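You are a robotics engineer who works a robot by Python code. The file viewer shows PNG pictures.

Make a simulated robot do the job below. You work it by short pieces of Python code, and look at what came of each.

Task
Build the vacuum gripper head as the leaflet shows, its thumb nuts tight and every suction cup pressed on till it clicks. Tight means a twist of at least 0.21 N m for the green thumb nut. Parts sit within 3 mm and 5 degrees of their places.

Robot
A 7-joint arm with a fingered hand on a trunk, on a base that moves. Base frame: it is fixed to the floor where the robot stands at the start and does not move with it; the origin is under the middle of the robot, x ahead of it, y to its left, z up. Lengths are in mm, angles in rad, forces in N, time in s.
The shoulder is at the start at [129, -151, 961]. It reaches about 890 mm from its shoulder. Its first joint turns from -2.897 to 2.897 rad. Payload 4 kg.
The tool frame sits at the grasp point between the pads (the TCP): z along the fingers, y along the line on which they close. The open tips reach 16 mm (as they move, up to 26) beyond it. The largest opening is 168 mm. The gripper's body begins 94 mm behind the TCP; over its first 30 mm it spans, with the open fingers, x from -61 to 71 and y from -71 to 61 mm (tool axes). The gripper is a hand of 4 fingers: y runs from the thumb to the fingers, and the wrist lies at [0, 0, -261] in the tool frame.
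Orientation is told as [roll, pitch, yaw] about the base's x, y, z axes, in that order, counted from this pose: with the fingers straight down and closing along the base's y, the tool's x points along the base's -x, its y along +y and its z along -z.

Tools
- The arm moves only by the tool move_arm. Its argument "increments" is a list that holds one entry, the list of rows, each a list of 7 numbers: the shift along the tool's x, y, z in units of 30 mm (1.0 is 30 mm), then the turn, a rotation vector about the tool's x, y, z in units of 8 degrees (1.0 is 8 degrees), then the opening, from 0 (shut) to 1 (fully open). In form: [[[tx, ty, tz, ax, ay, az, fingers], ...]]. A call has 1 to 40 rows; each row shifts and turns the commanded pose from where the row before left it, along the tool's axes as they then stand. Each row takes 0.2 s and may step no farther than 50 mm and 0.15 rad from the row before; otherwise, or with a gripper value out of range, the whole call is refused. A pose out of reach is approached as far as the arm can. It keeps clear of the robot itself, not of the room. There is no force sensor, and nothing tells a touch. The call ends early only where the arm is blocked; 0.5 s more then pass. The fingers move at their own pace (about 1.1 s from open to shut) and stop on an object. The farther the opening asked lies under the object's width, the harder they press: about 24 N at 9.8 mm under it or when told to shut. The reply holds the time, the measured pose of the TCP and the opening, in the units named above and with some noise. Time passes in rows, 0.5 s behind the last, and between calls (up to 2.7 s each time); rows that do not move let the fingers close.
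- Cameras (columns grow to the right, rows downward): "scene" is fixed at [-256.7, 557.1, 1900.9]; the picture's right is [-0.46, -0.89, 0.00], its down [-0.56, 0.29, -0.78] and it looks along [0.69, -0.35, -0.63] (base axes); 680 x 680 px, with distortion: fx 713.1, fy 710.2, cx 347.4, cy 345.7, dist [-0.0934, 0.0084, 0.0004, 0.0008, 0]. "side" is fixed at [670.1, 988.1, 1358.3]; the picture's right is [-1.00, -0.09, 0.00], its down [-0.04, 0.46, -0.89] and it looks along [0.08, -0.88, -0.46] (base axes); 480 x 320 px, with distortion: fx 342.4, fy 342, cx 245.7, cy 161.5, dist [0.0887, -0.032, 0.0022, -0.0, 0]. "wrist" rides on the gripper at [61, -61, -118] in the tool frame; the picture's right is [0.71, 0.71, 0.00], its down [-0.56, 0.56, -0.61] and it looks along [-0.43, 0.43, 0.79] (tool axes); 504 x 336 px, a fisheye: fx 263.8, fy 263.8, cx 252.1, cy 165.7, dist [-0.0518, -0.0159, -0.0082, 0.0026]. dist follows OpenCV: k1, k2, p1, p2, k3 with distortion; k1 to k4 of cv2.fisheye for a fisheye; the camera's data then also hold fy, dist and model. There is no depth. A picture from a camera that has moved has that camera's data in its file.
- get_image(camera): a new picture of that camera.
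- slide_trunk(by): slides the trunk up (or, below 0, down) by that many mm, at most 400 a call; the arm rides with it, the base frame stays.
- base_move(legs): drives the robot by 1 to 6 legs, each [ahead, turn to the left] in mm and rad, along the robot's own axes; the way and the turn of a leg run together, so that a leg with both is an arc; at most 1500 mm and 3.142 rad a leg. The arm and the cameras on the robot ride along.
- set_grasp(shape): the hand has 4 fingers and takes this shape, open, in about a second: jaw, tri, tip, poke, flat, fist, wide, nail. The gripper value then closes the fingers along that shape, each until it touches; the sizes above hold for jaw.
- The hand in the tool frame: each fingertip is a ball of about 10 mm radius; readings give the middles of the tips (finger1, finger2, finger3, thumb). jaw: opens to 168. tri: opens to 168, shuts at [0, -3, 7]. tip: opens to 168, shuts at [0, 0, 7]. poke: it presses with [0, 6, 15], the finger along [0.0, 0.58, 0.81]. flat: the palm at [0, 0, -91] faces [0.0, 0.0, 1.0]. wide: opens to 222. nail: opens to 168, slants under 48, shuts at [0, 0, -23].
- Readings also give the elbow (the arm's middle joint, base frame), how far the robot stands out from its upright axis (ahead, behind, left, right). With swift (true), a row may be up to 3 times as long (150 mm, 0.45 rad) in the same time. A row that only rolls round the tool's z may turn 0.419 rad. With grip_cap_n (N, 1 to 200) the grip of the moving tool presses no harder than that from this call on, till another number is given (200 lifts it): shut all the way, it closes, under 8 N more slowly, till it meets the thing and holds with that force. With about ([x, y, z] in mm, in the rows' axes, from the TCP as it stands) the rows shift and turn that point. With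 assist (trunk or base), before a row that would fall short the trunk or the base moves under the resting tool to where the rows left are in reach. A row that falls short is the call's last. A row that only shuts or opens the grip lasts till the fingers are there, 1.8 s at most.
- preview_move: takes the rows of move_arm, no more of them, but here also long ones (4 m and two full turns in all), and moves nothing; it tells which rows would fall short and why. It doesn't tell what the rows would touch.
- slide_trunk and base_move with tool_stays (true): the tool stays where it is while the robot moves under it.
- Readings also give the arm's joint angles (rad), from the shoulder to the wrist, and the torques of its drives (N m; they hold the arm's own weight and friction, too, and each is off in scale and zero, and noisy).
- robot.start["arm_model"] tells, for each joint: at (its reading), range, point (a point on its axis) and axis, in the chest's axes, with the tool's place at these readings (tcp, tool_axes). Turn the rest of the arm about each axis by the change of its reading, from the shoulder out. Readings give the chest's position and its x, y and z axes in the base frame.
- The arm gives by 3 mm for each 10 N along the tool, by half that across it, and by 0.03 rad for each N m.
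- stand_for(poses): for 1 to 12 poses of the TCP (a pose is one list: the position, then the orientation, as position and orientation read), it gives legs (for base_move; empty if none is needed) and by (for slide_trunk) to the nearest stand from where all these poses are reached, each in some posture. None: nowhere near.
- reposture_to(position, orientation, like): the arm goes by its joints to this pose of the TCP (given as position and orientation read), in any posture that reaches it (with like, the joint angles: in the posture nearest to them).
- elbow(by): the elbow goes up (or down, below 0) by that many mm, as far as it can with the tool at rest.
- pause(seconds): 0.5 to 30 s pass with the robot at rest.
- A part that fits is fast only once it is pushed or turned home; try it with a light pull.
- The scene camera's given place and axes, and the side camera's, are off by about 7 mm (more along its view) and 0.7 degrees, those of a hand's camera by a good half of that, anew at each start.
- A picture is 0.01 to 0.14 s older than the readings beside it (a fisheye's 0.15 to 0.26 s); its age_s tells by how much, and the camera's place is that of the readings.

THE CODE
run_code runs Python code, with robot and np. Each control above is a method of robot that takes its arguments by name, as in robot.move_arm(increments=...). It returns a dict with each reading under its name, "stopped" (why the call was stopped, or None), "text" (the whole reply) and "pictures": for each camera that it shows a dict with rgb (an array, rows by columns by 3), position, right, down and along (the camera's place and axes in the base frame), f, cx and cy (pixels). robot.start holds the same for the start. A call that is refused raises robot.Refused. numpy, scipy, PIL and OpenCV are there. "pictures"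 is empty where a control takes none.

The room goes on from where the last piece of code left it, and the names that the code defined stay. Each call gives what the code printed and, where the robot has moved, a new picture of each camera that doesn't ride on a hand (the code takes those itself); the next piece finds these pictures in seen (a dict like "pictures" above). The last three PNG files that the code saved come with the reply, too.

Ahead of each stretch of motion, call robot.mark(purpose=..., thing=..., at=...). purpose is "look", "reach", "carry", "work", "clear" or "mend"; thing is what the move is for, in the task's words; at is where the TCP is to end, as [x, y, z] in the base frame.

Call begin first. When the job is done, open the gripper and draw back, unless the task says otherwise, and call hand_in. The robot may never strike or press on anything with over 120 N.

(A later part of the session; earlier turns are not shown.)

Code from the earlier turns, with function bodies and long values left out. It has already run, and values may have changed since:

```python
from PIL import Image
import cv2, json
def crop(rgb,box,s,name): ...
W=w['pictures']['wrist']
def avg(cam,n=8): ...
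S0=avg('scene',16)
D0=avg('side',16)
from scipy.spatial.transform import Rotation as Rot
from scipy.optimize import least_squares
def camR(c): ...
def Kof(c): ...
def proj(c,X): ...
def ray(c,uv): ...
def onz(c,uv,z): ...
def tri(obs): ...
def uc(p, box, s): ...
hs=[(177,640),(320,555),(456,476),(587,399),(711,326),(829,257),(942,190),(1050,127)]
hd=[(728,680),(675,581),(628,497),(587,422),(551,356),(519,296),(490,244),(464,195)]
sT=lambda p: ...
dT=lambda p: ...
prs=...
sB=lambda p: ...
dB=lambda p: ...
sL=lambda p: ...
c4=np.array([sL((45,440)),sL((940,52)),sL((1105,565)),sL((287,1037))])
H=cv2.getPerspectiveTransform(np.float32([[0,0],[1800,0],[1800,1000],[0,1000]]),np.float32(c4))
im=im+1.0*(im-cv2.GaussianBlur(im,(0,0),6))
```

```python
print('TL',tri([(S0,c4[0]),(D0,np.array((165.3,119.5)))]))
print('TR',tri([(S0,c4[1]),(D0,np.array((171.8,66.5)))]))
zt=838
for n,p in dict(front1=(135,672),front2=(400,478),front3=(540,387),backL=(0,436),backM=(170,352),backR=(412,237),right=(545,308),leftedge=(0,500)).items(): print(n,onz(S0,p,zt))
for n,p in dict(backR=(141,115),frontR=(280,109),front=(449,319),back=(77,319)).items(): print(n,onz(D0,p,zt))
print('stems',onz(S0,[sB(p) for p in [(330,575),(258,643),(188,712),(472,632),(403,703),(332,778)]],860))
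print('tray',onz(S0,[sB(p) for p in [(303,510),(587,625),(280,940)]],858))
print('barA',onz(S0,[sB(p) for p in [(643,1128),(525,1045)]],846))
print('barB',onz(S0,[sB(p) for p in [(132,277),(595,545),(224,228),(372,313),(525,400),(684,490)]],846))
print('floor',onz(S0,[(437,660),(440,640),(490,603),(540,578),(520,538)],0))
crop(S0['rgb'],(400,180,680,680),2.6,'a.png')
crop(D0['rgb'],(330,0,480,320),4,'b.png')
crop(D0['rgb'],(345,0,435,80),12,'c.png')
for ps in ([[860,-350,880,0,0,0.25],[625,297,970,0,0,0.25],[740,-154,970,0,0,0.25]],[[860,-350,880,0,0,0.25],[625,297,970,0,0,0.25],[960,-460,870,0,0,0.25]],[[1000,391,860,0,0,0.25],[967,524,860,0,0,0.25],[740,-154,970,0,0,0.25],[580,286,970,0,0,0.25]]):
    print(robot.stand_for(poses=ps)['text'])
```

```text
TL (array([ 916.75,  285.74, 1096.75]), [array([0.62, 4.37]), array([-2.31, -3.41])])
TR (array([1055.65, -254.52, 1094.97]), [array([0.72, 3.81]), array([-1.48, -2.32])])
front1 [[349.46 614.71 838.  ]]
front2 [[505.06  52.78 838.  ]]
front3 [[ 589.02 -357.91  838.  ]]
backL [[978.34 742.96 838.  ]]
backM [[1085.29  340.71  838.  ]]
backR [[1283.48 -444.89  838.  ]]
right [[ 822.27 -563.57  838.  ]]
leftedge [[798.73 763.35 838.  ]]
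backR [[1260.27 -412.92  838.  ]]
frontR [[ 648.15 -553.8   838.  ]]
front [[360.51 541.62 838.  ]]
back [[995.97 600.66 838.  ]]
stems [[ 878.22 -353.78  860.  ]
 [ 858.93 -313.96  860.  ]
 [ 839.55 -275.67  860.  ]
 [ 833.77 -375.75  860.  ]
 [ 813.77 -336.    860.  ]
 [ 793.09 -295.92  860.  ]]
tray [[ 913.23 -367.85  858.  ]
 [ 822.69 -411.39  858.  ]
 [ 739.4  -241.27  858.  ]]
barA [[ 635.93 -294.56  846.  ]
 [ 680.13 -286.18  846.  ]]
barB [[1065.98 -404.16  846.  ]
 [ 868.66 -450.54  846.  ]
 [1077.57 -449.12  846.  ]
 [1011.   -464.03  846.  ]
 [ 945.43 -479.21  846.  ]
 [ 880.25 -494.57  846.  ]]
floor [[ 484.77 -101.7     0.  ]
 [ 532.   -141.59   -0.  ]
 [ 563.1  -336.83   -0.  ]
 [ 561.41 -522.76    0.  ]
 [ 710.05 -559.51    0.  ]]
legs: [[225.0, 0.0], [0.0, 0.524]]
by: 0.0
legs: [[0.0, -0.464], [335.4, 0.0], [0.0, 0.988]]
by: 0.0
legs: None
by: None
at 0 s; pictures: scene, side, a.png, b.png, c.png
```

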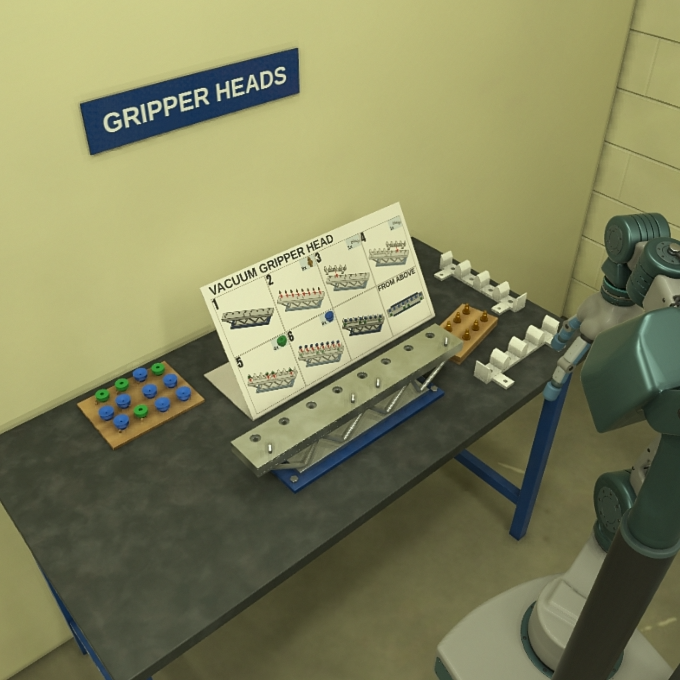

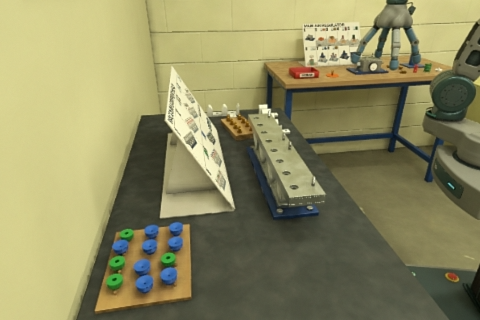

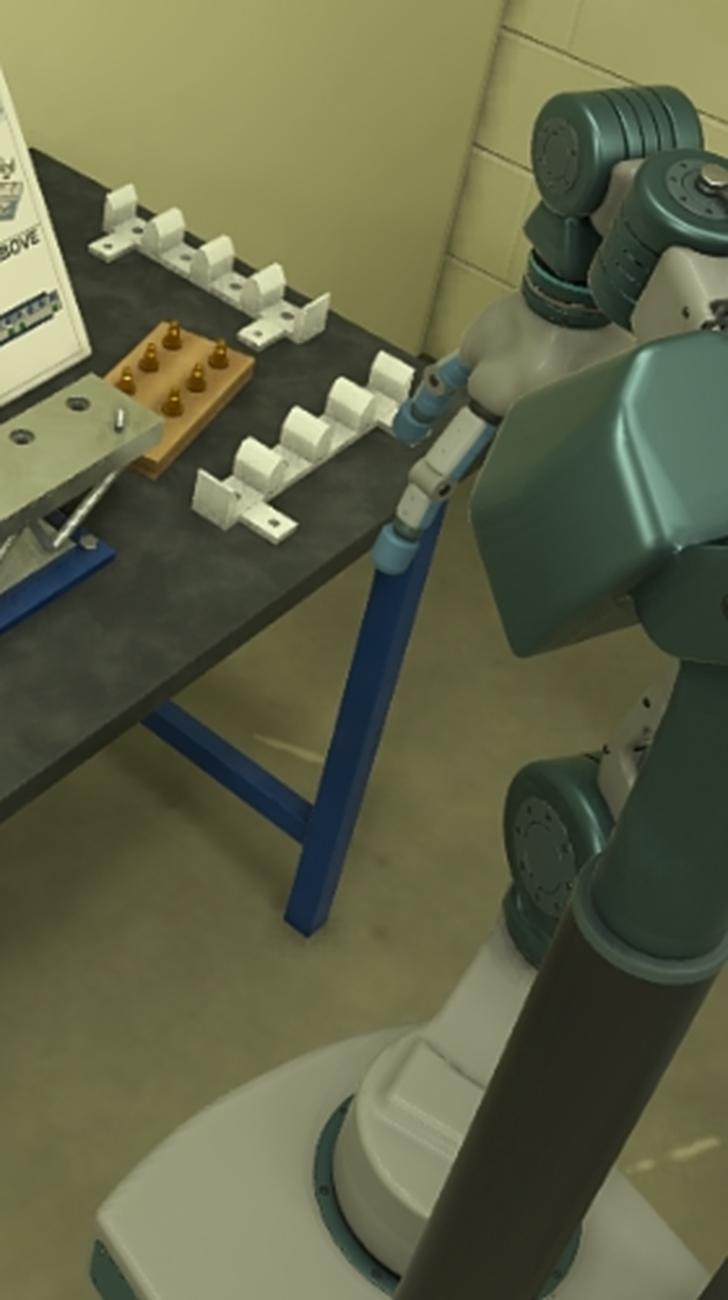

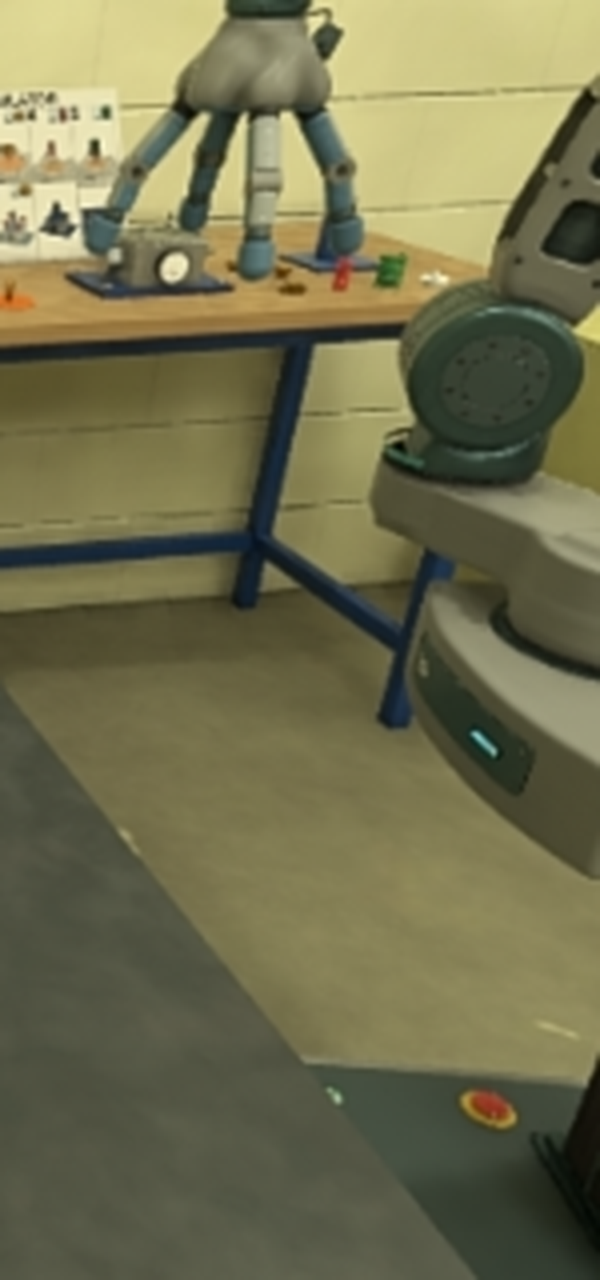

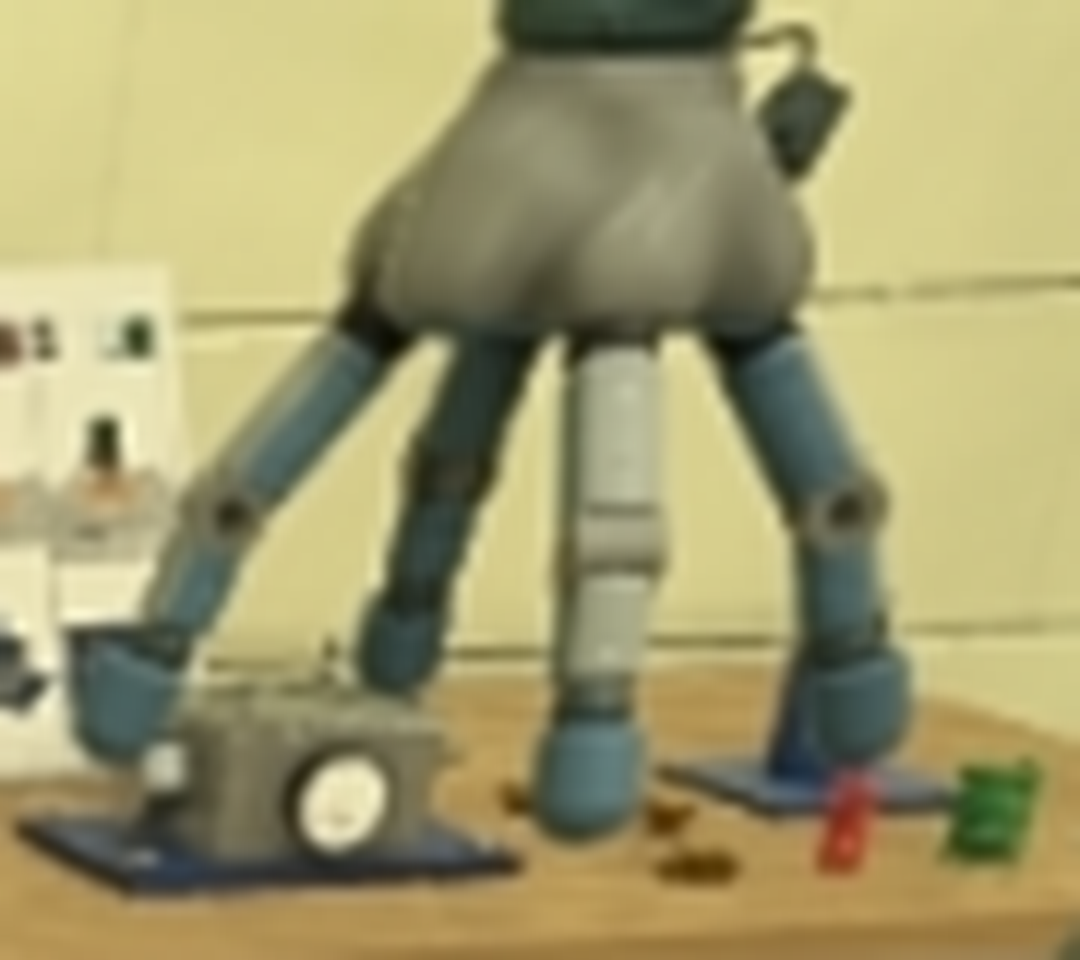

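```python
TH=np.arctan2(115.31,451.06); eu=np.array([np.cos(TH),np.sin(TH),0]); ev=np.array([-np.sin(TH),np.cos(TH),0]); ez=np.array([0,0,1.])
RT=np.array([eu,ev,ez])
def T(X): return np.array(X,float)@RT.T   # base->table
def B(U): return np.array(U,float)@RT     # table->base
print(TH)
sR=lambda p:uc(p,(400,180),2.6); dR=lambda p:uc(p,(330,0),4)
for z in (800,820,840,860):
    print(z,'ring',onz(S0,[sR(p) for p in [(314,1170),(345,1100),(578,1240)]],z)[:,:2].ravel(),'chest',onz(S0,[sR(p) for p in [(97,1215),(200,1110),(300,1055),(410,1025),(140,1298)]],z)[:,:2].ravel())
    print('   side',onz(D0,[dR(p) for p in [(432,582),(470,640),(530,690),(598,730),(492,610),(540,655)]],z)[:,:2].ravel())
# wall: sign corners & floor line
print('wall floor',T(onz(S0,[(10,676),(75,642),(565,313)],0)))
print('table',T(onz(S0,[(0,436),(170,352),(412,237),(135,672),(400,478),(540,387),(545,308),(0,500),(75,600)],838)))
print('table side',T(onz(D0,[(141,115),(280,109),(449,319),(77,319),(105,222)],838)))
crop(S0['rgb'],(0,300,250,680),3.5,'a.png')
```

```text
0.25028193970897705
800 ring [152.79  23.68 183.97 -25.51  34.07 -93.46] chest [ 191.85  163.47  223.11   63.74  225.78  -19.87  209.02 -101.15  133.54  169.47]
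   side [  51.83 -284.25   67.86 -161.3    58.63  -72.63   37.44  -11.45   23.69 -225.54   22.62 -137.45]
820 ring [145.35  33.37 175.96 -14.93  28.79 -81.64] chest [183.71 170.62 214.39  72.7  217.02  -9.39 200.56 -89.19 126.45 176.51]
   side [  73.98 -238.67   89.43 -120.12   80.53  -34.63   60.1    24.36   46.84 -182.06   45.81  -97.13]
840 ring [137.91  43.06 167.96  -4.34  23.51 -69.82] chest [175.56 177.77 205.68  81.67 208.25   1.09 192.1  -77.23 119.36 183.55]
   side [  96.13 -193.09  111.01  -78.95  102.44    3.37   82.76   60.17   70.   -138.59   69.01  -56.81]
860 ring [130.47  52.75 159.95   6.24  18.22 -58.  ] chest [167.41 184.92 196.96  90.63 199.49  11.58 183.64 -65.27 112.27 190.6 ]
   side [ 118.27 -147.51  132.58  -37.77  124.34   41.37  105.43   95.97   93.16  -95.11   92.2   -16.49]
wall floor [[ 1177.93   712.71     0.  ]
 [ 1156.     523.46     0.  ]
 [ 1178.15 -1853.7      0.  ]]
table [[1131.87  477.5   838.  ]
 [1135.87   61.29  838.  ]
 [1133.3  -748.92  838.  ]
 [ 490.82  509.01  838.  ]
 [ 502.39  -73.95  838.  ]
 [ 482.02 -492.64  838.  ]
 [ 657.07 -749.67  838.  ]
 [ 962.9   541.74  838.  ]
 [ 668.28  524.33  838.  ]]
table side [[1118.73 -712.19  838.  ]
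 [ 490.79 -697.08  838.  ]
 [ 483.43  435.45  838.  ]
 [1113.71  335.26  838.  ]
 [1122.27   62.42  838.  ]]
at 0 s; pictures: a.png
```

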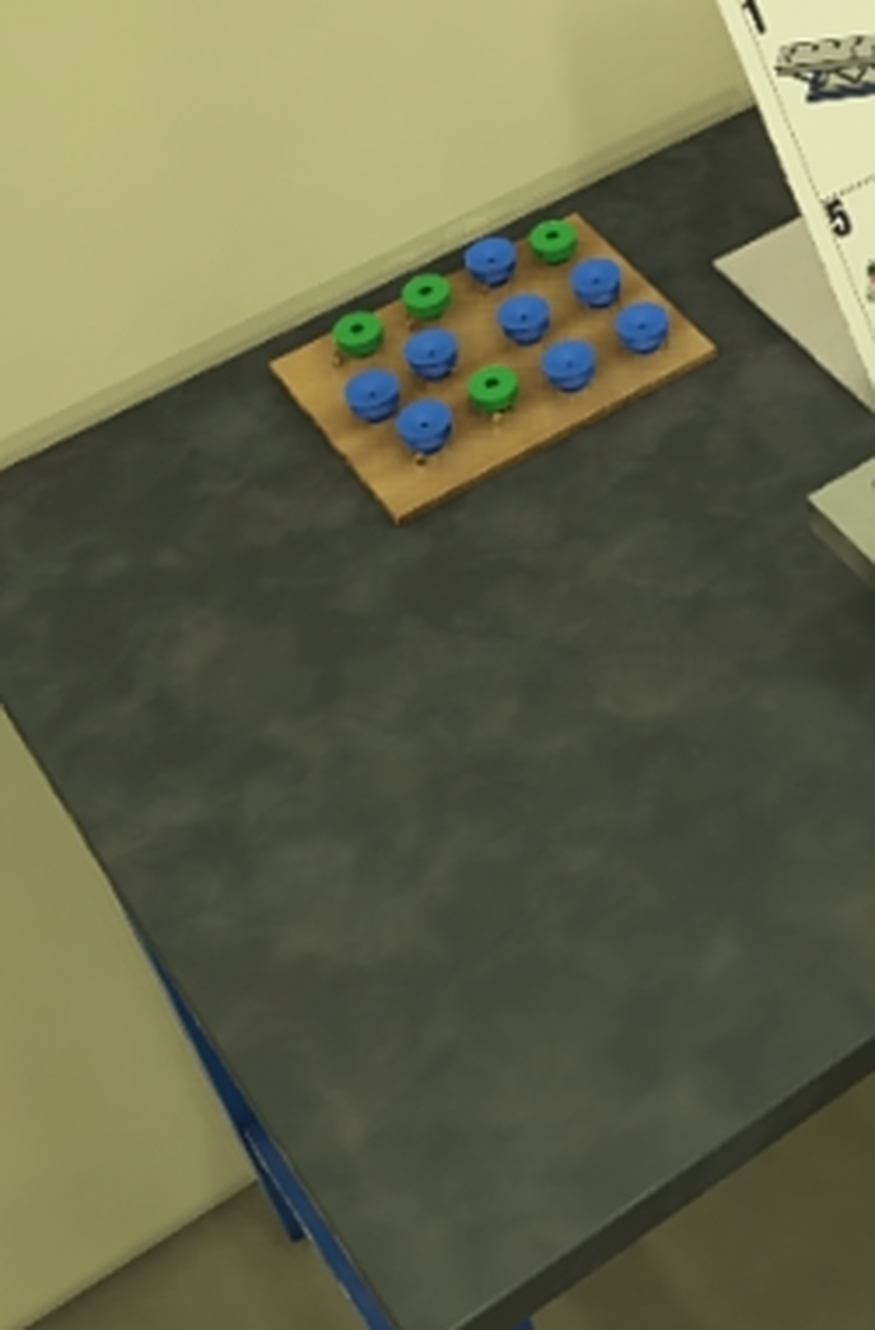

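```python
LOG=[]
def show(r,keys=('stopped','clock','position','orientation','width','fingertips','joint angles','joint torques')):
    print('; '.join(f"{k}: {r.get(k)}" for k in keys))
tgt=B([215,-340,0]); a=np.arctan2(tgt[1],tgt[0]); d=np.hypot(*tgt[:2])
robot.mark(purpose='reach',thing='brass stem',at=[float(x) for x in B([542,-546,1127])])
r=robot.base_move(legs=[[0,float(a)],[float(d),0],[0,float(TH-a)]]); LOG.append(r)
print(r['text'])
W1=avg('wrist',6); print({a:b for a,b in W1.items() if a not in('rgb','f64')})
crop(W1['rgb'],(0,0,504,336),3,'a.png')
```

```text
clock: 7.5
position: [429.7, -642.7, 1127.1]
orientation: [0.0, 0.0, -0.641]
width: 167.9
shape: jaw
fingertips: [[92.2, 0.2, 7.5], [0.2, 93.3, 7.0], [-94.0, -0.3, 7.4], [0.0, -92.7, 6.3]]
joint angles: [1.14, -0.862, -0.4, 1.775, 0.0, 1.768, -1.847]
joint torques: [-0.39, 0.05, -3.04, -6.66, -0.05, -0.01, -0.01]
elbow: [262.4, -422.7, 1297.0]
trunk travel left (down, up): [-525.0, 65.0]
robot x, y, heading: [292.1, -286.0, -0.643]
stands out: [431.0, 260.0, 267.0, 312.0]
chest position: [293.0, -281.8, 1042.1]
chest axes: [[0.8007, -0.599, 0.0], [0.599, 0.8007, 0.0], [0.0, 0.0, 1.0]]
stopped in leg 3: the robot was blocked (the scanner: something stands in the base's way); the commanded pose is now the measured one
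{'position': array([ 344.9, -657. , 1245.7]), 'right': array([-0.14,  0.99,  0.  ]), 'down': array([0.78, 0.11, 0.61]), 'along': array([ 0.61,  0.09, -0.79]), 'f': 263.8, 'cx': 252.1, 'cy': 165.7, 'fy': 263.8, 'dist': array([-0.05, -0.02, -0.01,  0.  ]), 'model': 'fisheye', 'age_s': 0.185}
at 7 s; pictures: scene, side, a.png
```

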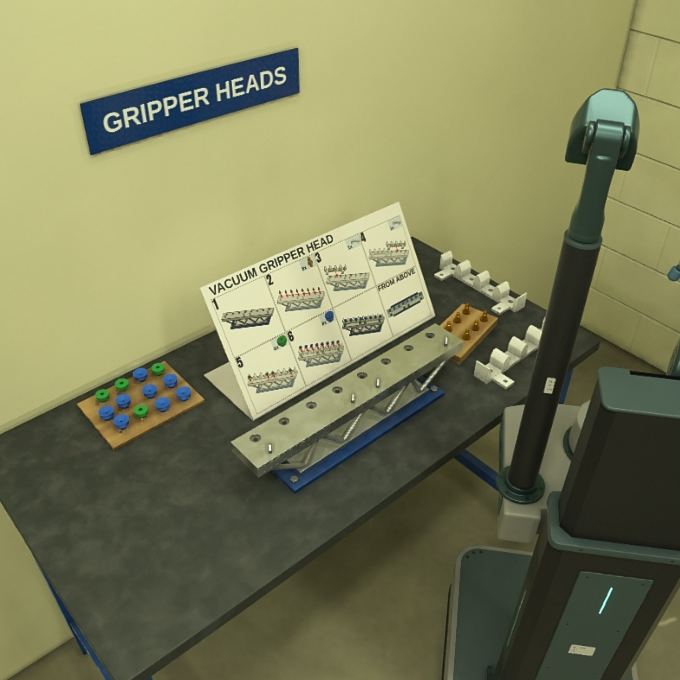

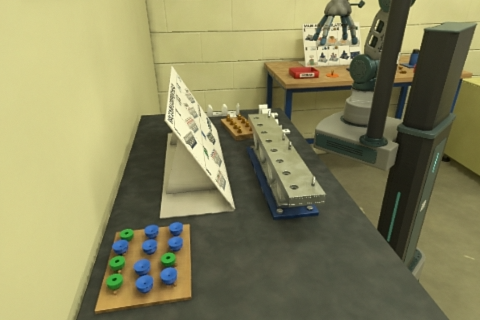

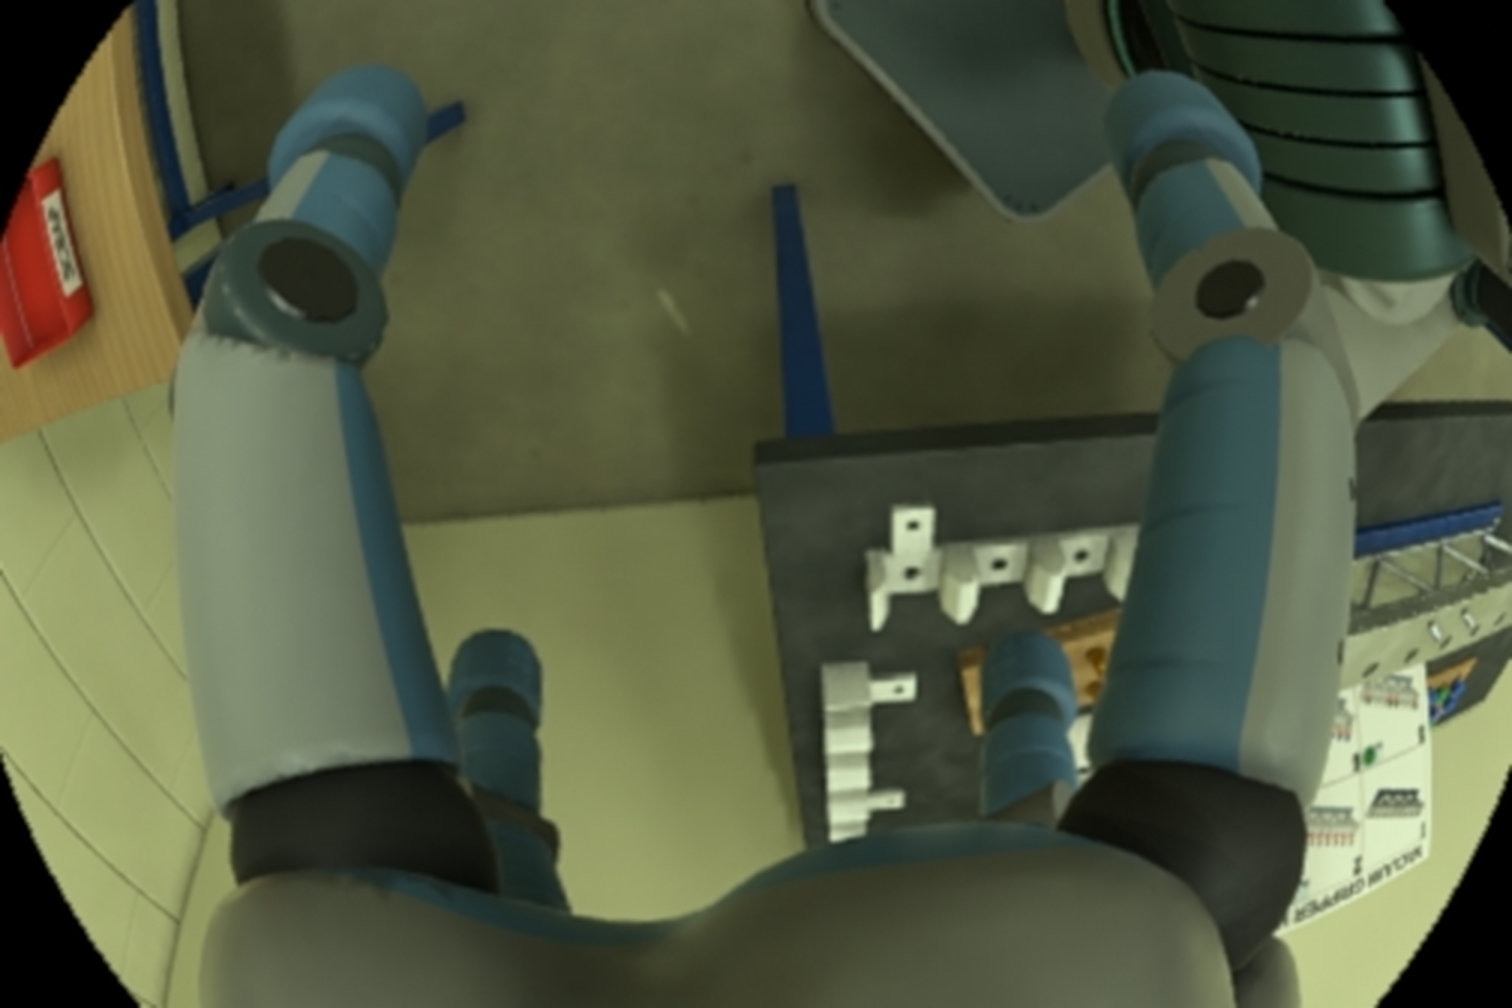

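```python
S1=avg('scene',6); D1=avg('side',6)
crop(S1['rgb'],(440,330,640,600),4,'a.png')
crop(D1['rgb'],(280,60,440,220),6,'b.png')
```

```text
at 7 s; pictures: a.png, b.png
```

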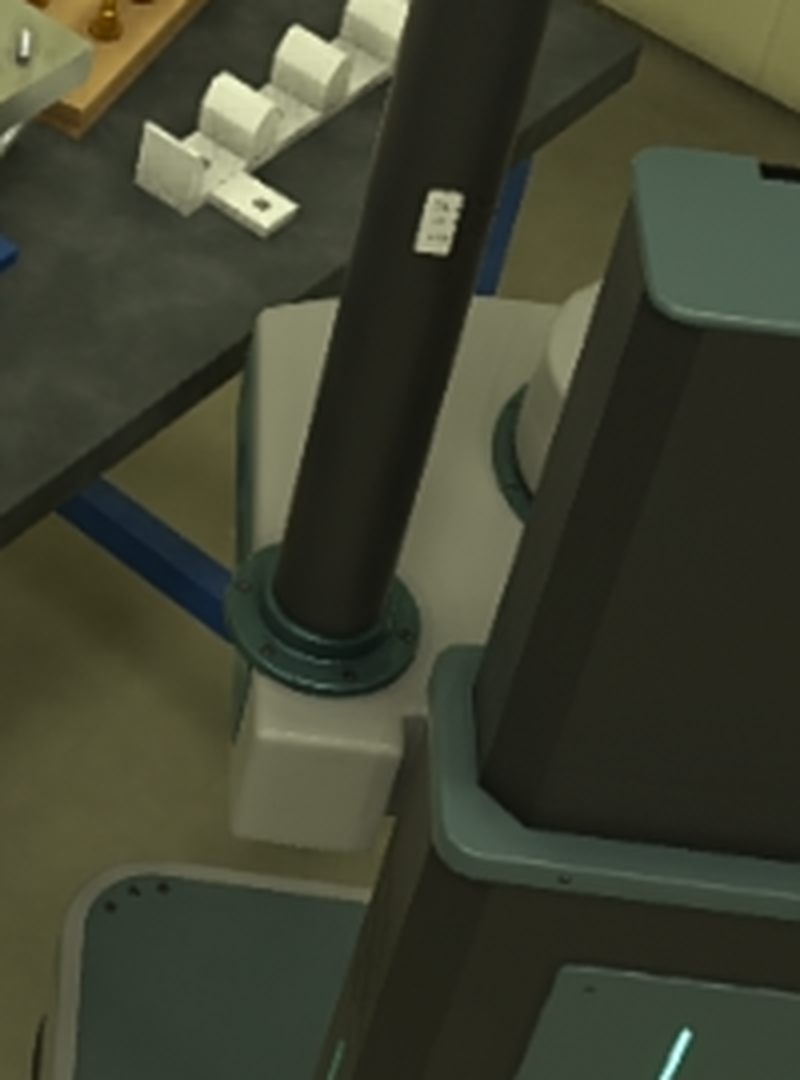

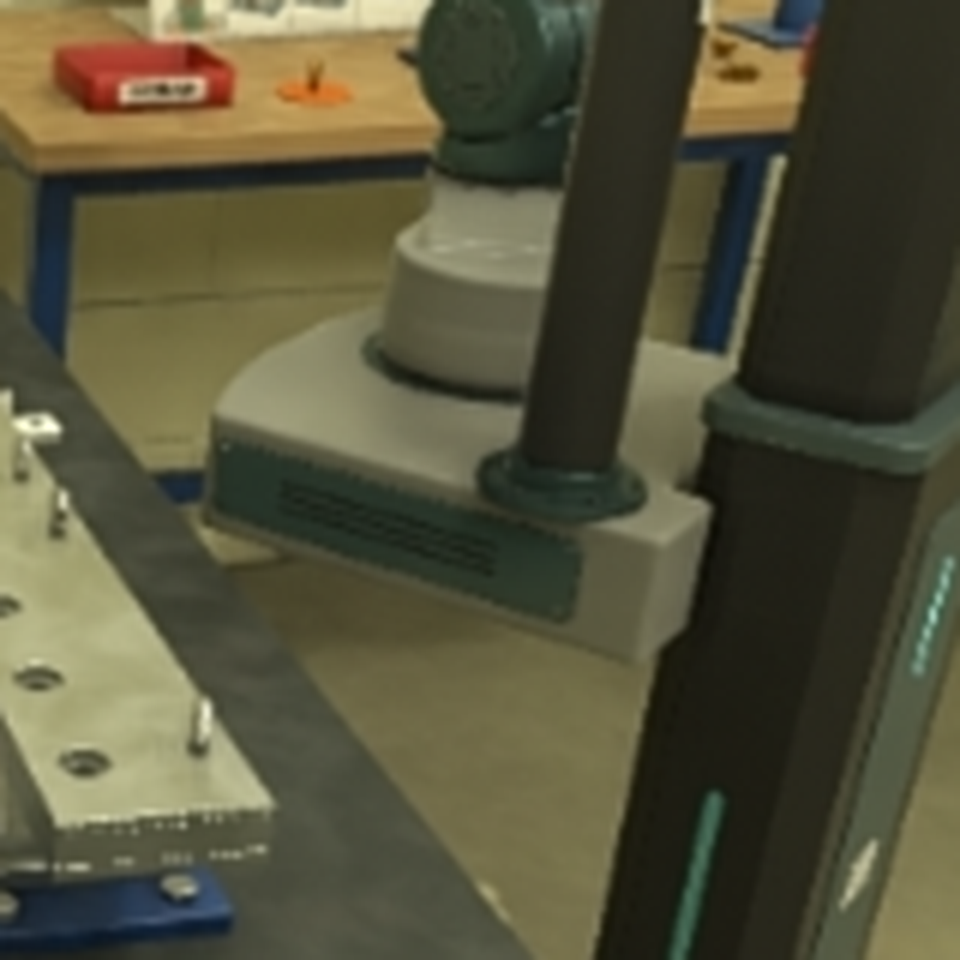

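```python
s_=lambda p:uc(p,(440,330),4); d_=lambda p:uc(p,(280,60),6)
cp=np.array(r['chest position']); ca=np.array(r['chest axes'])
for k,(a,b) in dict(fl=((258,315),(212,415)),rl=((250,735),(655,545)),rlb=((232,835),(637,660)),mast=((328,610),(562,480))).items():
    X,e=tri([(S1,s_(a)),(D1,d_(b))]); print(k,T(X),'robot',ca@(X-cp),e)
w_=lambda p:uc(p,(0,0),3)
print('leg',T(onz(W1,w_((785,187)),0)))
for z in (150,250,350): print('base corner',z,T(onz(W1,w_((1025,218)),z)), ca@(onz(W1,w_((1025,218)),z)[0]-cp), 'other', ca@(onz(S1,s_((90,880)),z)[0]-cp))
print('table corner',T(onz(W1,[w_((757,462)),w_((1150,430)),w_((1500,412))],838)), T(onz(S1,s_((640,45)),838)))
print(T(cp))
```

```text
fl [ 459.12 -326.12  888.73] robot [ 138.58  203.03 -153.37] [array([-0.09,  2.24]), array([-0.7 , -1.04])]
rl [ 292.49 -114.73  887.56] robot [-130.56  205.9  -154.54] [array([-0.35,  2.44]), array([-0.88, -1.1 ])]
rlb [ 289.4  -113.4   818.73] robot [-133.54  204.32 -223.37] [array([-0.37,  2.25]), array([-0.83, -1.03])]
mast [ 308.72 -188.16  896.23] robot [ -63.2   172.47 -145.87] [array([-0.4,  3.6]), array([-1.2, -1.6])]
leg [[ 512.76 -712.98    0.  ]]
base corner 150 [[ 538.05 -359.73  150.  ]] [ 214.27  243.39 -892.1 ] other [ 318.39  219.78 -892.1 ]
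base corner 250 [[ 504.59 -392.79  250.  ]] [ 219.02  196.6  -792.1 ] other [ 246.37  226.79 -792.1 ]
base corner 350 [[ 471.13 -425.84  350.  ]] [ 223.76  149.8  -692.1 ] other [ 174.35  233.8  -692.1 ]
table corner [[ 458.56 -752.82  838.  ]
 [ 458.01 -485.06  838.  ]
 [ 459.5   -10.5   838.  ]] [[ 486.13 -738.43  838.  ]]
[ 214.08 -345.59 1042.1 ]
at 7 s; pictures: none, as the robot has not moved
```

```python
W0=W
crop(W0['rgb'],(140,160,340,310),7,'a.png')
crop(W1['rgb'],(240,130,400,290),7,'b.png')
crop(W0['rgb'],(10,45,90,225),7,'c.png')
```

```text
at 7 s; pictures: a.png, b.png, c.png
```

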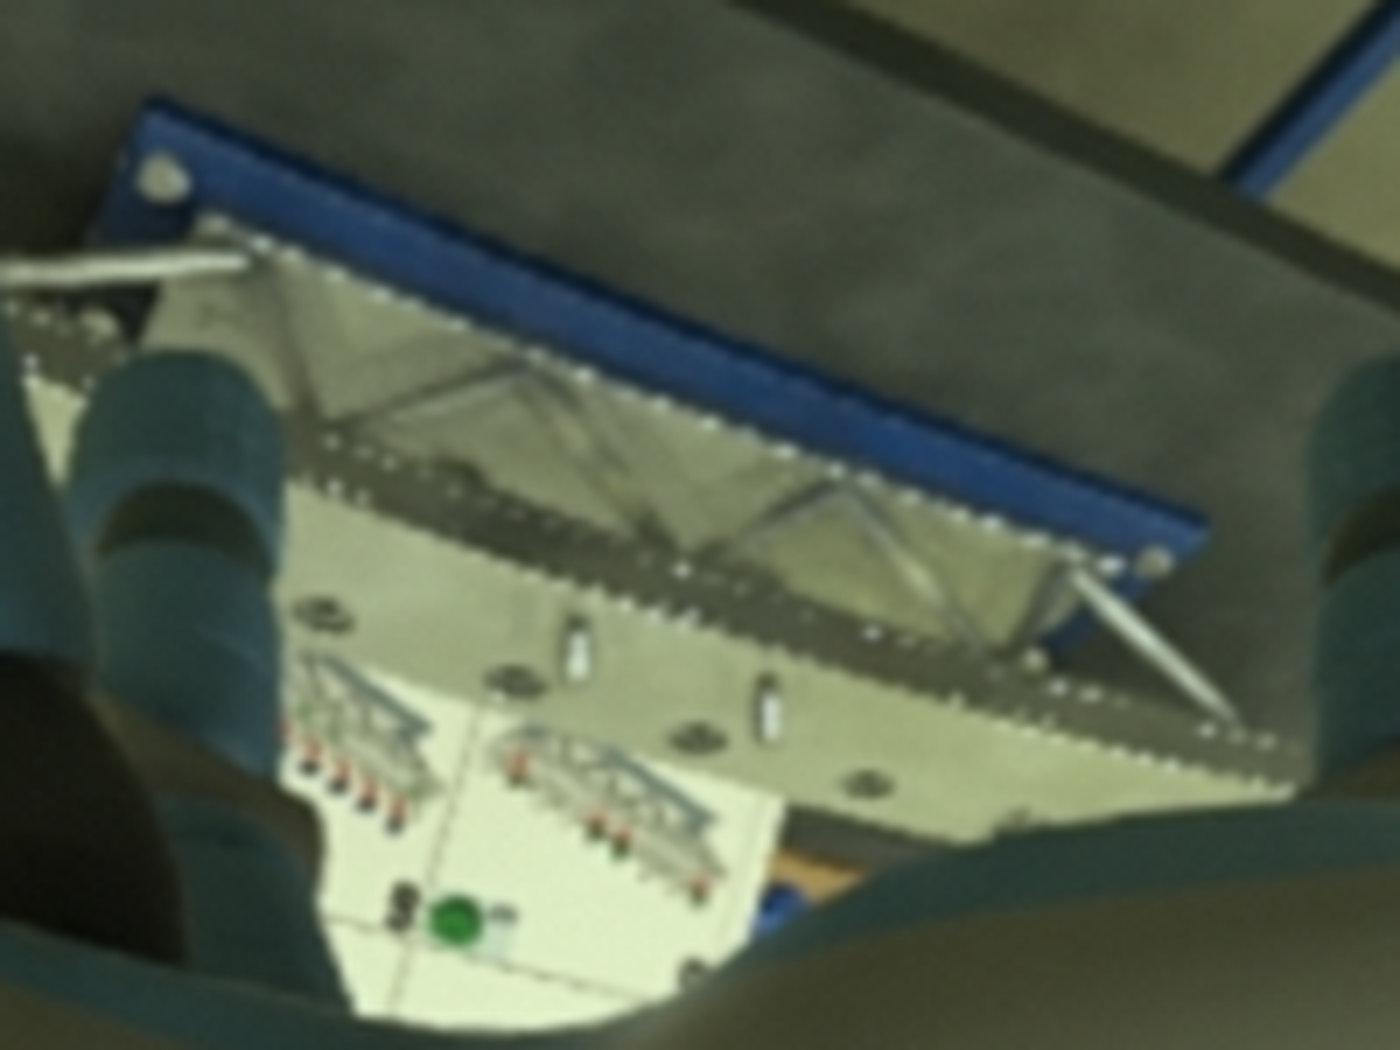

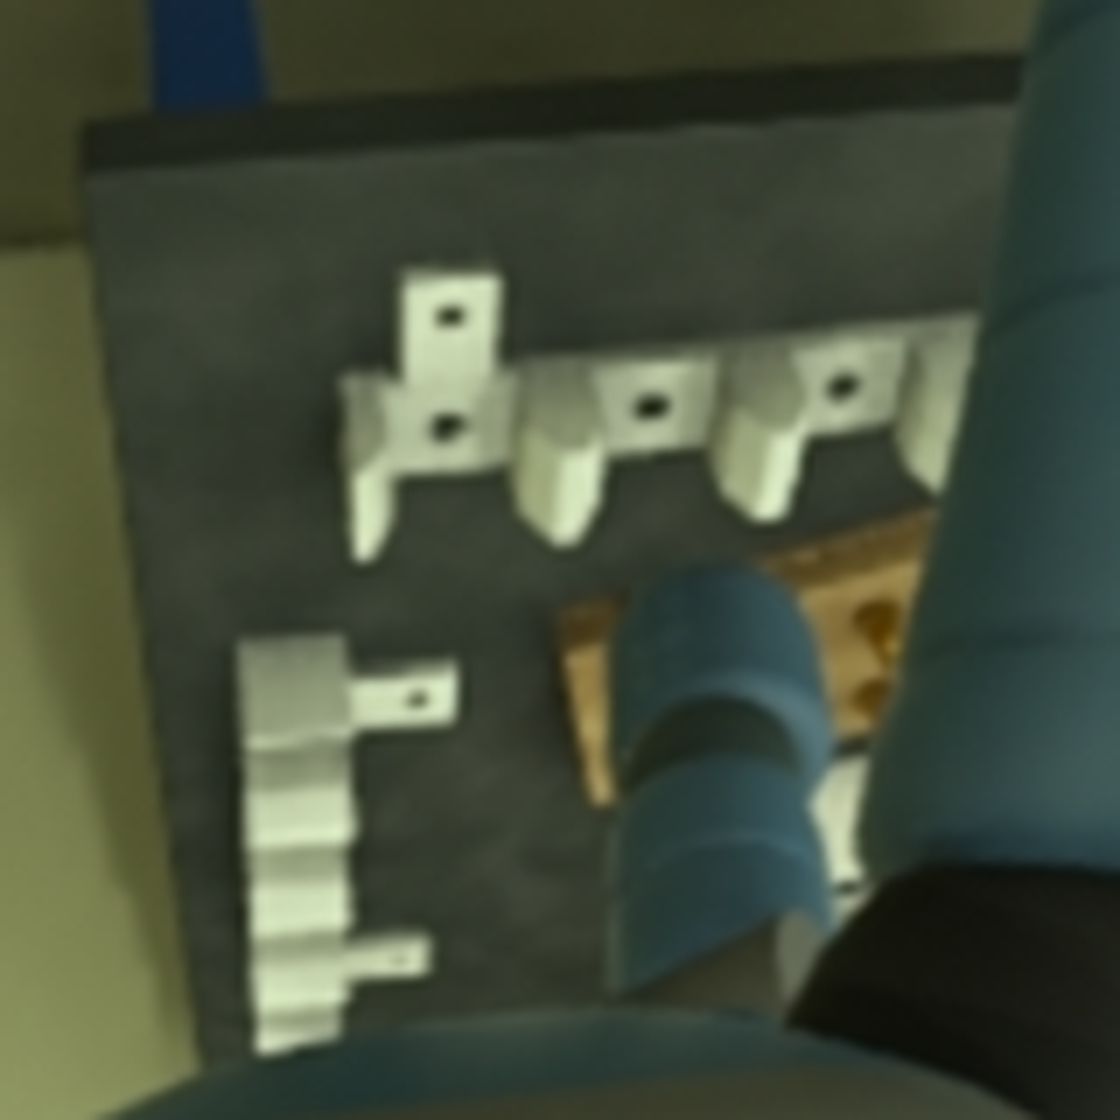

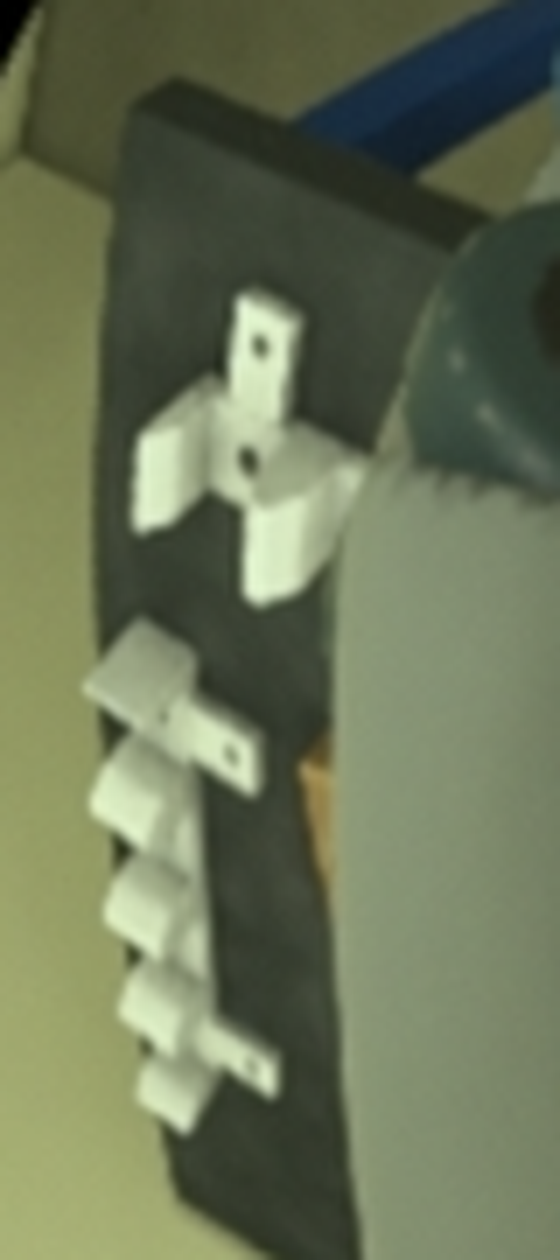

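```python
crop(W1['rgb'],(430,140,504,260),9,'a.png')
crop(S0['rgb'],(530,290,620,420),9,'b.png')
print(proj(S0,[[326.7+93,-206.8,1120],[326.7,-206.8+93,1120],[326.7,-206.8-93,1120]]))
print(proj(D0,[[326.7+93,-206.8,1120],[326.7,-206.8+93,1120],[326.7,-206.8-93,1120],[326.7-93,-206.8,1120]]))
print(uc([(125,715),(588,790),(397,655),(857,715)],(345,0),12))
print(proj(W0,[[326.7+94,-206.8,1120],[326.7,-206.8+93.3,1120],[326.7,-206.8-92.7,1121],[326.7-92.2,-206.8,1119.6]])*3)
```

```text
[[561.2  351.92]
 [554.36 401.36]
 [638.6  366.86]]
[[353.64  62.79]
 [391.2   69.27]
 [376.22  57.46]
 [413.45  63.03]]
[[354.96  59.12]
 [393.54  65.38]
 [377.62  54.12]
 [415.96  59.12]]
[[ 501.56  668.52]
 [1007.27  667.55]
 [ 376.02  158.26]
 [1128.31  157.35]]
at 7 s; pictures: a.png, b.png
```

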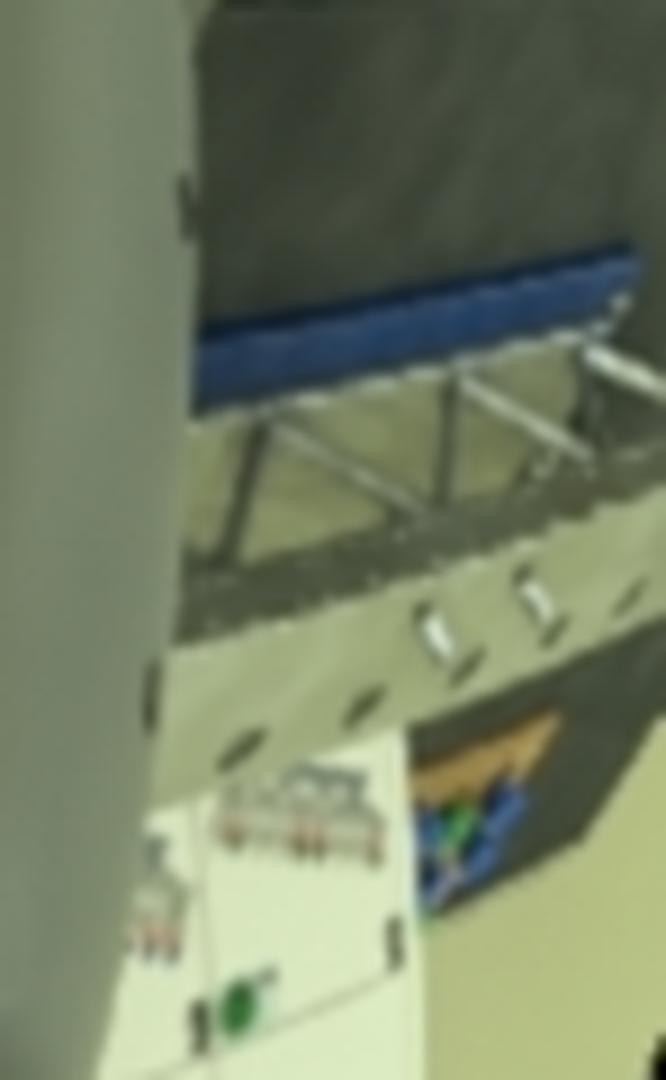

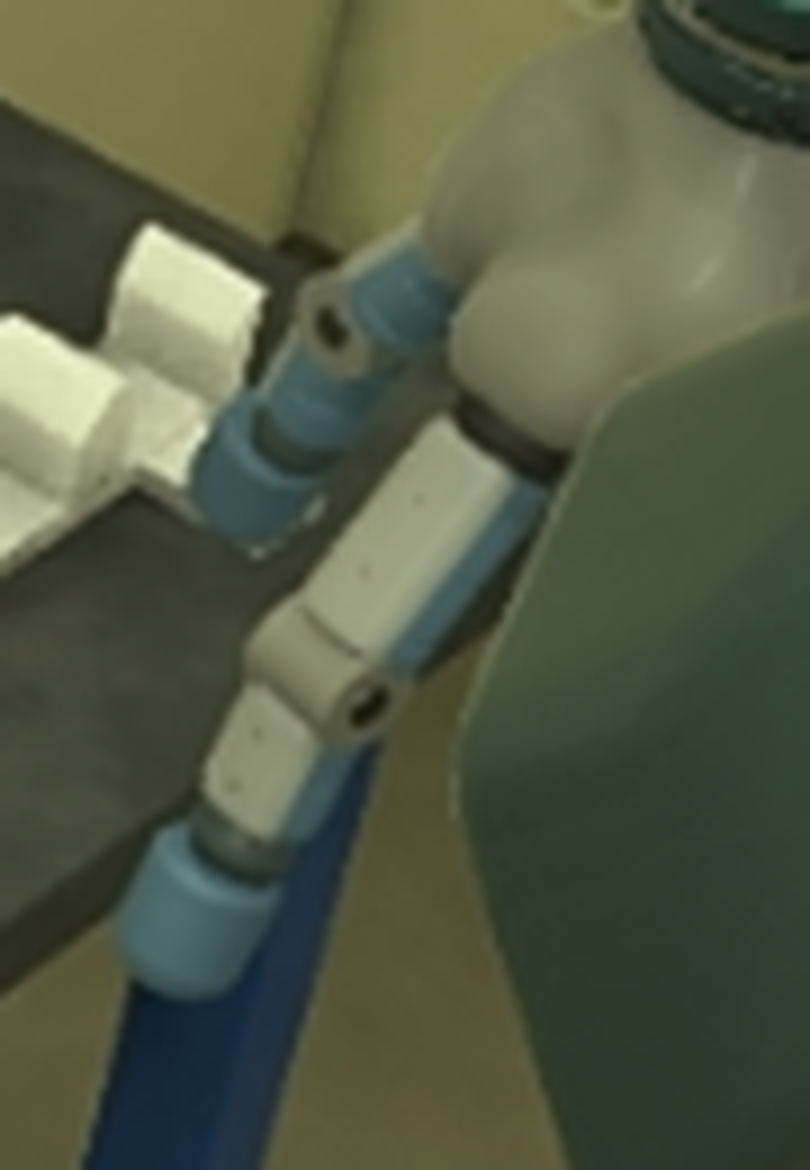

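```python
VIEWS={'S':S0,'D':D0,'W0':W0,'W1':W1}
OBS=[]  # view, point, uv, sigma
def ob(v,p,uv,s=0.4): OBS.append((v,p,np.array(uv,float),s))
sH=lambda p:uc(p,(220,310),5)
for i,(a,b) in enumerate(zip(hs,hd)): ob('S',f'h{i+1}',sH(a),.25); ob('D',f'h{i+1}',dB(b),.25)
for k,(a,b) in dict(bc1=((55,660),(697,752)),bc2=((190,793),(950,730)),bc3=((1078,66),(408,173)),bolt1=((371,843),(840,822))).items(): ob('S',k,sH(a),.5); ob('D',k,dB(b),.5)
ob('S','bolt2',sH((1069,391)),.4)
for k,(a,b) in prs.items(): ob('S',k,sT(a),.3 if k[0]!='t' else .5); ob('D',k,dT(b),.3 if k[0]!='t' else .5)
ob('S','TL',c4[0],.6); ob('D','TL',(165.3,119.5),.8); ob('S','TR',c4[1],.6); ob('D','TR',(171.8,66.5),.8)
ob('S','Ae1',sB((643,1128)),.3); ob('D','Ae1',dB((672,284)),.3)
ob('S','Be1',sB((132,277)),.3); ob('S','Be2',sB((595,545)),.3)
for i,p in enumerate([(224,228),(372,313),(525,400),(684,490)]): ob('S',f'Bh{i+1}',sB(p),.3)
ob('D','Bh4',dB((297,157)),.4)
a0=lambda p:uc(p,(140,160),7); b1=lambda p:uc(p,(240,130),7); c0=lambda p:uc(p,(10,45),7); a1=lambda p:uc(p,(430,140),9)
for k,p in dict(h6=(323,614),h5=(516,682),h4=(698,738),h3=(868,784),bolt2=(163,180),bolt1=(1153,563),icon5=(456,920)).items(): ob('W0',k,a0(p),.4)
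for k,p in dict(Ae2=(260,345),Ah4=(247,460),Be2=(231,752),Be1=(250,1066),tcorner=(133,110)).items(): ob('W0',k,c0(p),.6)
for k,p in dict(Ae2=(450,316),Ah4=(448,426),Be2=(417,698),Be1=(399,960),tcorner=(86,176)).items(): ob('W1',k,b1(p),.4)
for k,p in dict(h7=(241,750),h6=(364,707),h5=(465,668),h4=(553,632),h3=(628,598),icon5=(239,1008),bolt1=(622,300)).items(): ob('W1',k,a1(p),.6)
ob('S','icon5',sH((309,154)),.4); ob('S','tcorner',s_((640,45)),.6)
ob('S','trayc2',sB((587,625)),.6); ob('W1','trayc2',b1((562,648)),.8)
FIX={'f3':[326.7+96,-206.8,1122],'f2':[326.7,-206.8+95.5,1122],'th':[326.7,-206.8-95,1122],'f1':[326.7-94.5,-206.8,1122]}
for k,p in zip(['f3','f2','th','f1'],[(125,715),(588,790),(397,655),(857,715)]): ob('D',k,uc(p,(345,0),12),.8)
ob('S','f3',uc((252,487),(530,290),9),1); ob('S','f2',uc((188,932),(530,290),9),1)
def corr(c,p):
    R=camR(c); q=dict(c); R2=Rot.from_rotvec(p[3:6]).as_matrix()@R
    q['position']=np.array(c['position'],float)+p[:3]@R; q['right'],q['down'],q['along']=R2; return q
def bundle(OBS,VIEWS,FIX,extra=None,init=None,verbose=True):
    names=sorted({o[1] for o in OBS if o[1] not in FIX and sum(1 for x in OBS if x[1]==o[1])>1})
    wv=[v for v in VIEWS if v[0]=='W' and any(o[0]==v for o in OBS)]
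    X0=np.array([tri([(VIEWS[o[0]],o[2]) for o in OBS if o[1]==n])[0] for n in names])
    byv={v:[o for o in OBS if o[0]==v and (o[1] in names or o[1] in FIX)] for v in VIEWS}
    def unpack(x):
        cams={'S':corr(VIEWS['S'],x[0:6]),'D':corr(VIEWS['D'],x[6:12])}
        for i,v in enumerate(wv): cams[v]=corr(corr(VIEWS[v],x[18+6*i:24+6*i]),x[12:18])
        P=dict(zip(names,x[18+6*len(wv):].reshape(-1,3))); P.update({k:np.array(v,float) for k,v in FIX.items()})
        return cams,P
    def res(x):
        cams,P=unpack(x); out=[]
        for v in cams:
            oo=byv[v]
            if oo: out.append(((proj(cams[v],[P[o[1]] for o in oo])-np.array([o[2] for o in oo]))/np.array([o[3] for o in oo])[:,None]).ravel())
        sg=np.array([5,5,8,.008,.008,.008])
        out+= [x[0:6]/sg,x[6:12]/sg,x[12:18]/(sg*.55)]
        for i in range(len(wv)): out.append(x[18+6*i:24+6*i]/np.array([1,1,1,.002,.002,.002]))
        if extra: out.append(np.array(extra(P,cams)))
        return np.concatenate(out)
    x0=np.r_[np.zeros(18+6*len(wv)),X0.ravel()]
    sol=least_squares(res,x0,loss='soft_l1',f_scale=2,x_scale='jac')
    cams,P=unpack(sol.x)
    if verbose:
        for n,i in (('S',0),('D',6),('W',12)): print(n,sol.x[i:i+3],np.degrees(sol.x[i+3:i+6]))
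        for v in cams:
            e=np.array([proj(cams[v],P[o[1]])[0]-o[2] for o in byv[v]]); print(v,'rms',np.sqrt((e**2).mean()).round(2),[(o[1],ee.round(1).tolist()) for o,ee in zip(byv[v],e) if np.abs(ee).max()>2.5*o[3]])
    return cams,P,sol
def ex(P,cams):
    z=[P[f'h{i}'][2] for i in range(1,9)]+[P[k][2] for k in('bc1','bc2','bc3')]
    z2=[P[k][2] for k in('Ae1','Ae2','Be1','Be2','Bh4','Ah4')]
    z3=[P[k][2] for k in('g1','g2','g3','g4')]
    return list((np.array(z)-np.mean(z))/.3)+list((np.array(z2)-np.mean(z2))/.5)+list((np.array(z3)-np.mean(z3))/.5)
cams,PT,sol=bundle(OBS,VIEWS,FIX,ex)
for k,v in PT.items(): print(k,v,T(v))
```

```text
S [-4.71 12.85 -2.19] [ 0.05 -0.41  0.34]
D [ 3.72 -3.93  2.94] [ 0.33  0.5  -0.58]
W [4.57 8.51 7.71] [-0.   0.9 -0.2]
S rms 0.18 []
D rms 0.27 [('Bh4', [-1.1, 0.2])]
W0 rms 0.4 []
W1 rms 3.24 [('h7', [-9.8, 1.8]), ('h6', [-8.0, 1.6]), ('h5', [-6.1, 1.1]), ('h4', [-4.6, 0.6]), ('h3', [-3.3, 0.2]), ('icon5', [4.0, -1.6]), ('bolt1', [3.1, -2.6])]
Ae1 [ 634.   -307.27  825.08] [ 538.14 -454.73  825.08]
Ae2 [ 689.46 -504.03  824.75] [ 543.14 -659.09  824.75]
Ah4 [ 734.08 -493.19  824.77] [ 589.06 -659.64  824.77]
Be1 [1070.34 -419.73  824.42] [ 933.03 -671.75  824.42]
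Be2 [ 871.58 -466.97  824.6 ] [ 728.77 -668.29  824.6 ]
Bh4 [ 881.33 -510.66  825.01] [ 727.39 -713.03  825.01]
TL [ 914.46  283.92 1089.13] [ 956.29   48.58 1089.13]
TR [1058.01 -261.12 1087.07] [ 960.37 -515.03 1087.07]
bc1 [635.04 335.62 931.53] [698.38 167.88 931.53]
bc2 [553.25 315.17 931.46] [614.07 168.32 931.46]
bc3 [ 774.14 -198.57  931.52] [ 700.84 -384.12  931.52]
bolt1 [578.81 237.12 837.12] [619.5   86.38 837.12]
bolt2 [ 674.38 -139.53  839.56] [ 618.81 -302.21  839.56]
c1 [911.   522.33 847.15] [1011.98  280.42  847.15]
c2 [930.47 481.7  847.56] [1020.78  236.24  847.56]
c3 [936.16 422.11 848.08] [1011.54  177.09  848.08]
c4 [949.01 371.64 848.57] [1011.49  125.01  848.57]
c5 [999.95 426.23 847.48] [1074.36  165.28  847.48]
c6 [870.39 500.36 847.69] [967.2  269.19 847.69]
c7 [883.59 407.99 847.47] [957.11 176.44 847.47]
c8 [896.13 357.92 847.81] [956.85 124.82 847.81]
g1 [971.84 518.13 848.85] [1069.88  261.28  848.85]
g2 [987.74 471.32 848.9 ] [1073.7  212.   848.9]
g3 [1004.07  384.44  849.01] [1068.    123.77  849.01]
g4 [886.01 454.81 848.82] [971.05 221.19 848.82]
h1 [624.14 291.62 931.56] [676.92 127.95 931.56]
h2 [641.19 226.56 931.65] [677.33  60.69 931.65]
h3 [658.08 161.75 931.49] [677.64  -6.28 931.49]
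h4 [674.95  96.51 931.53] [677.82 -73.67 931.53]
h5 [691.63  31.78 931.59] [ 677.95 -140.51  931.59]
h6 [708.18 -32.98 931.61] [ 677.95 -207.35  931.61]
h7 [725.04 -98.01 931.58] [ 678.17 -274.53  931.58]
h8 [ 742.38 -163.75  931.5 ] [ 678.69 -342.51  931.5 ]
icon5 [869.57 134.06 931.84] [875.68 -85.49 931.84]
t1 [985.2  574.15 830.57] [1096.71  312.25  830.57]
t2 [820.34 531.69 829.5 ] [926.46 311.94 829.5 ]
t3 [876.   318.49 829.51] [927.59  91.6  829.51]
t4 [1041.57  361.5   830.39] [1098.65   92.26  830.39]
tcorner [ 658.88 -617.69  815.71] [ 485.37 -761.64  815.71]
trayc2 [ 825.33 -427.41  835.96] [ 693.76 -618.51  835.96]
f3 [ 422.7 -206.8 1122. ] [ 358.31 -305.05 1122.  ]
f2 [ 326.7 -111.3 1122. ] [ 288.95 -188.75 1122.  ]
th [ 326.7 -301.8 1122. ] [ 241.77 -373.31 1122.  ]
f1 [ 232.2 -206.8 1122. ] [ 173.75 -257.87 1122.  ]
at 7 s; pictures: none, as the robot has not moved
```

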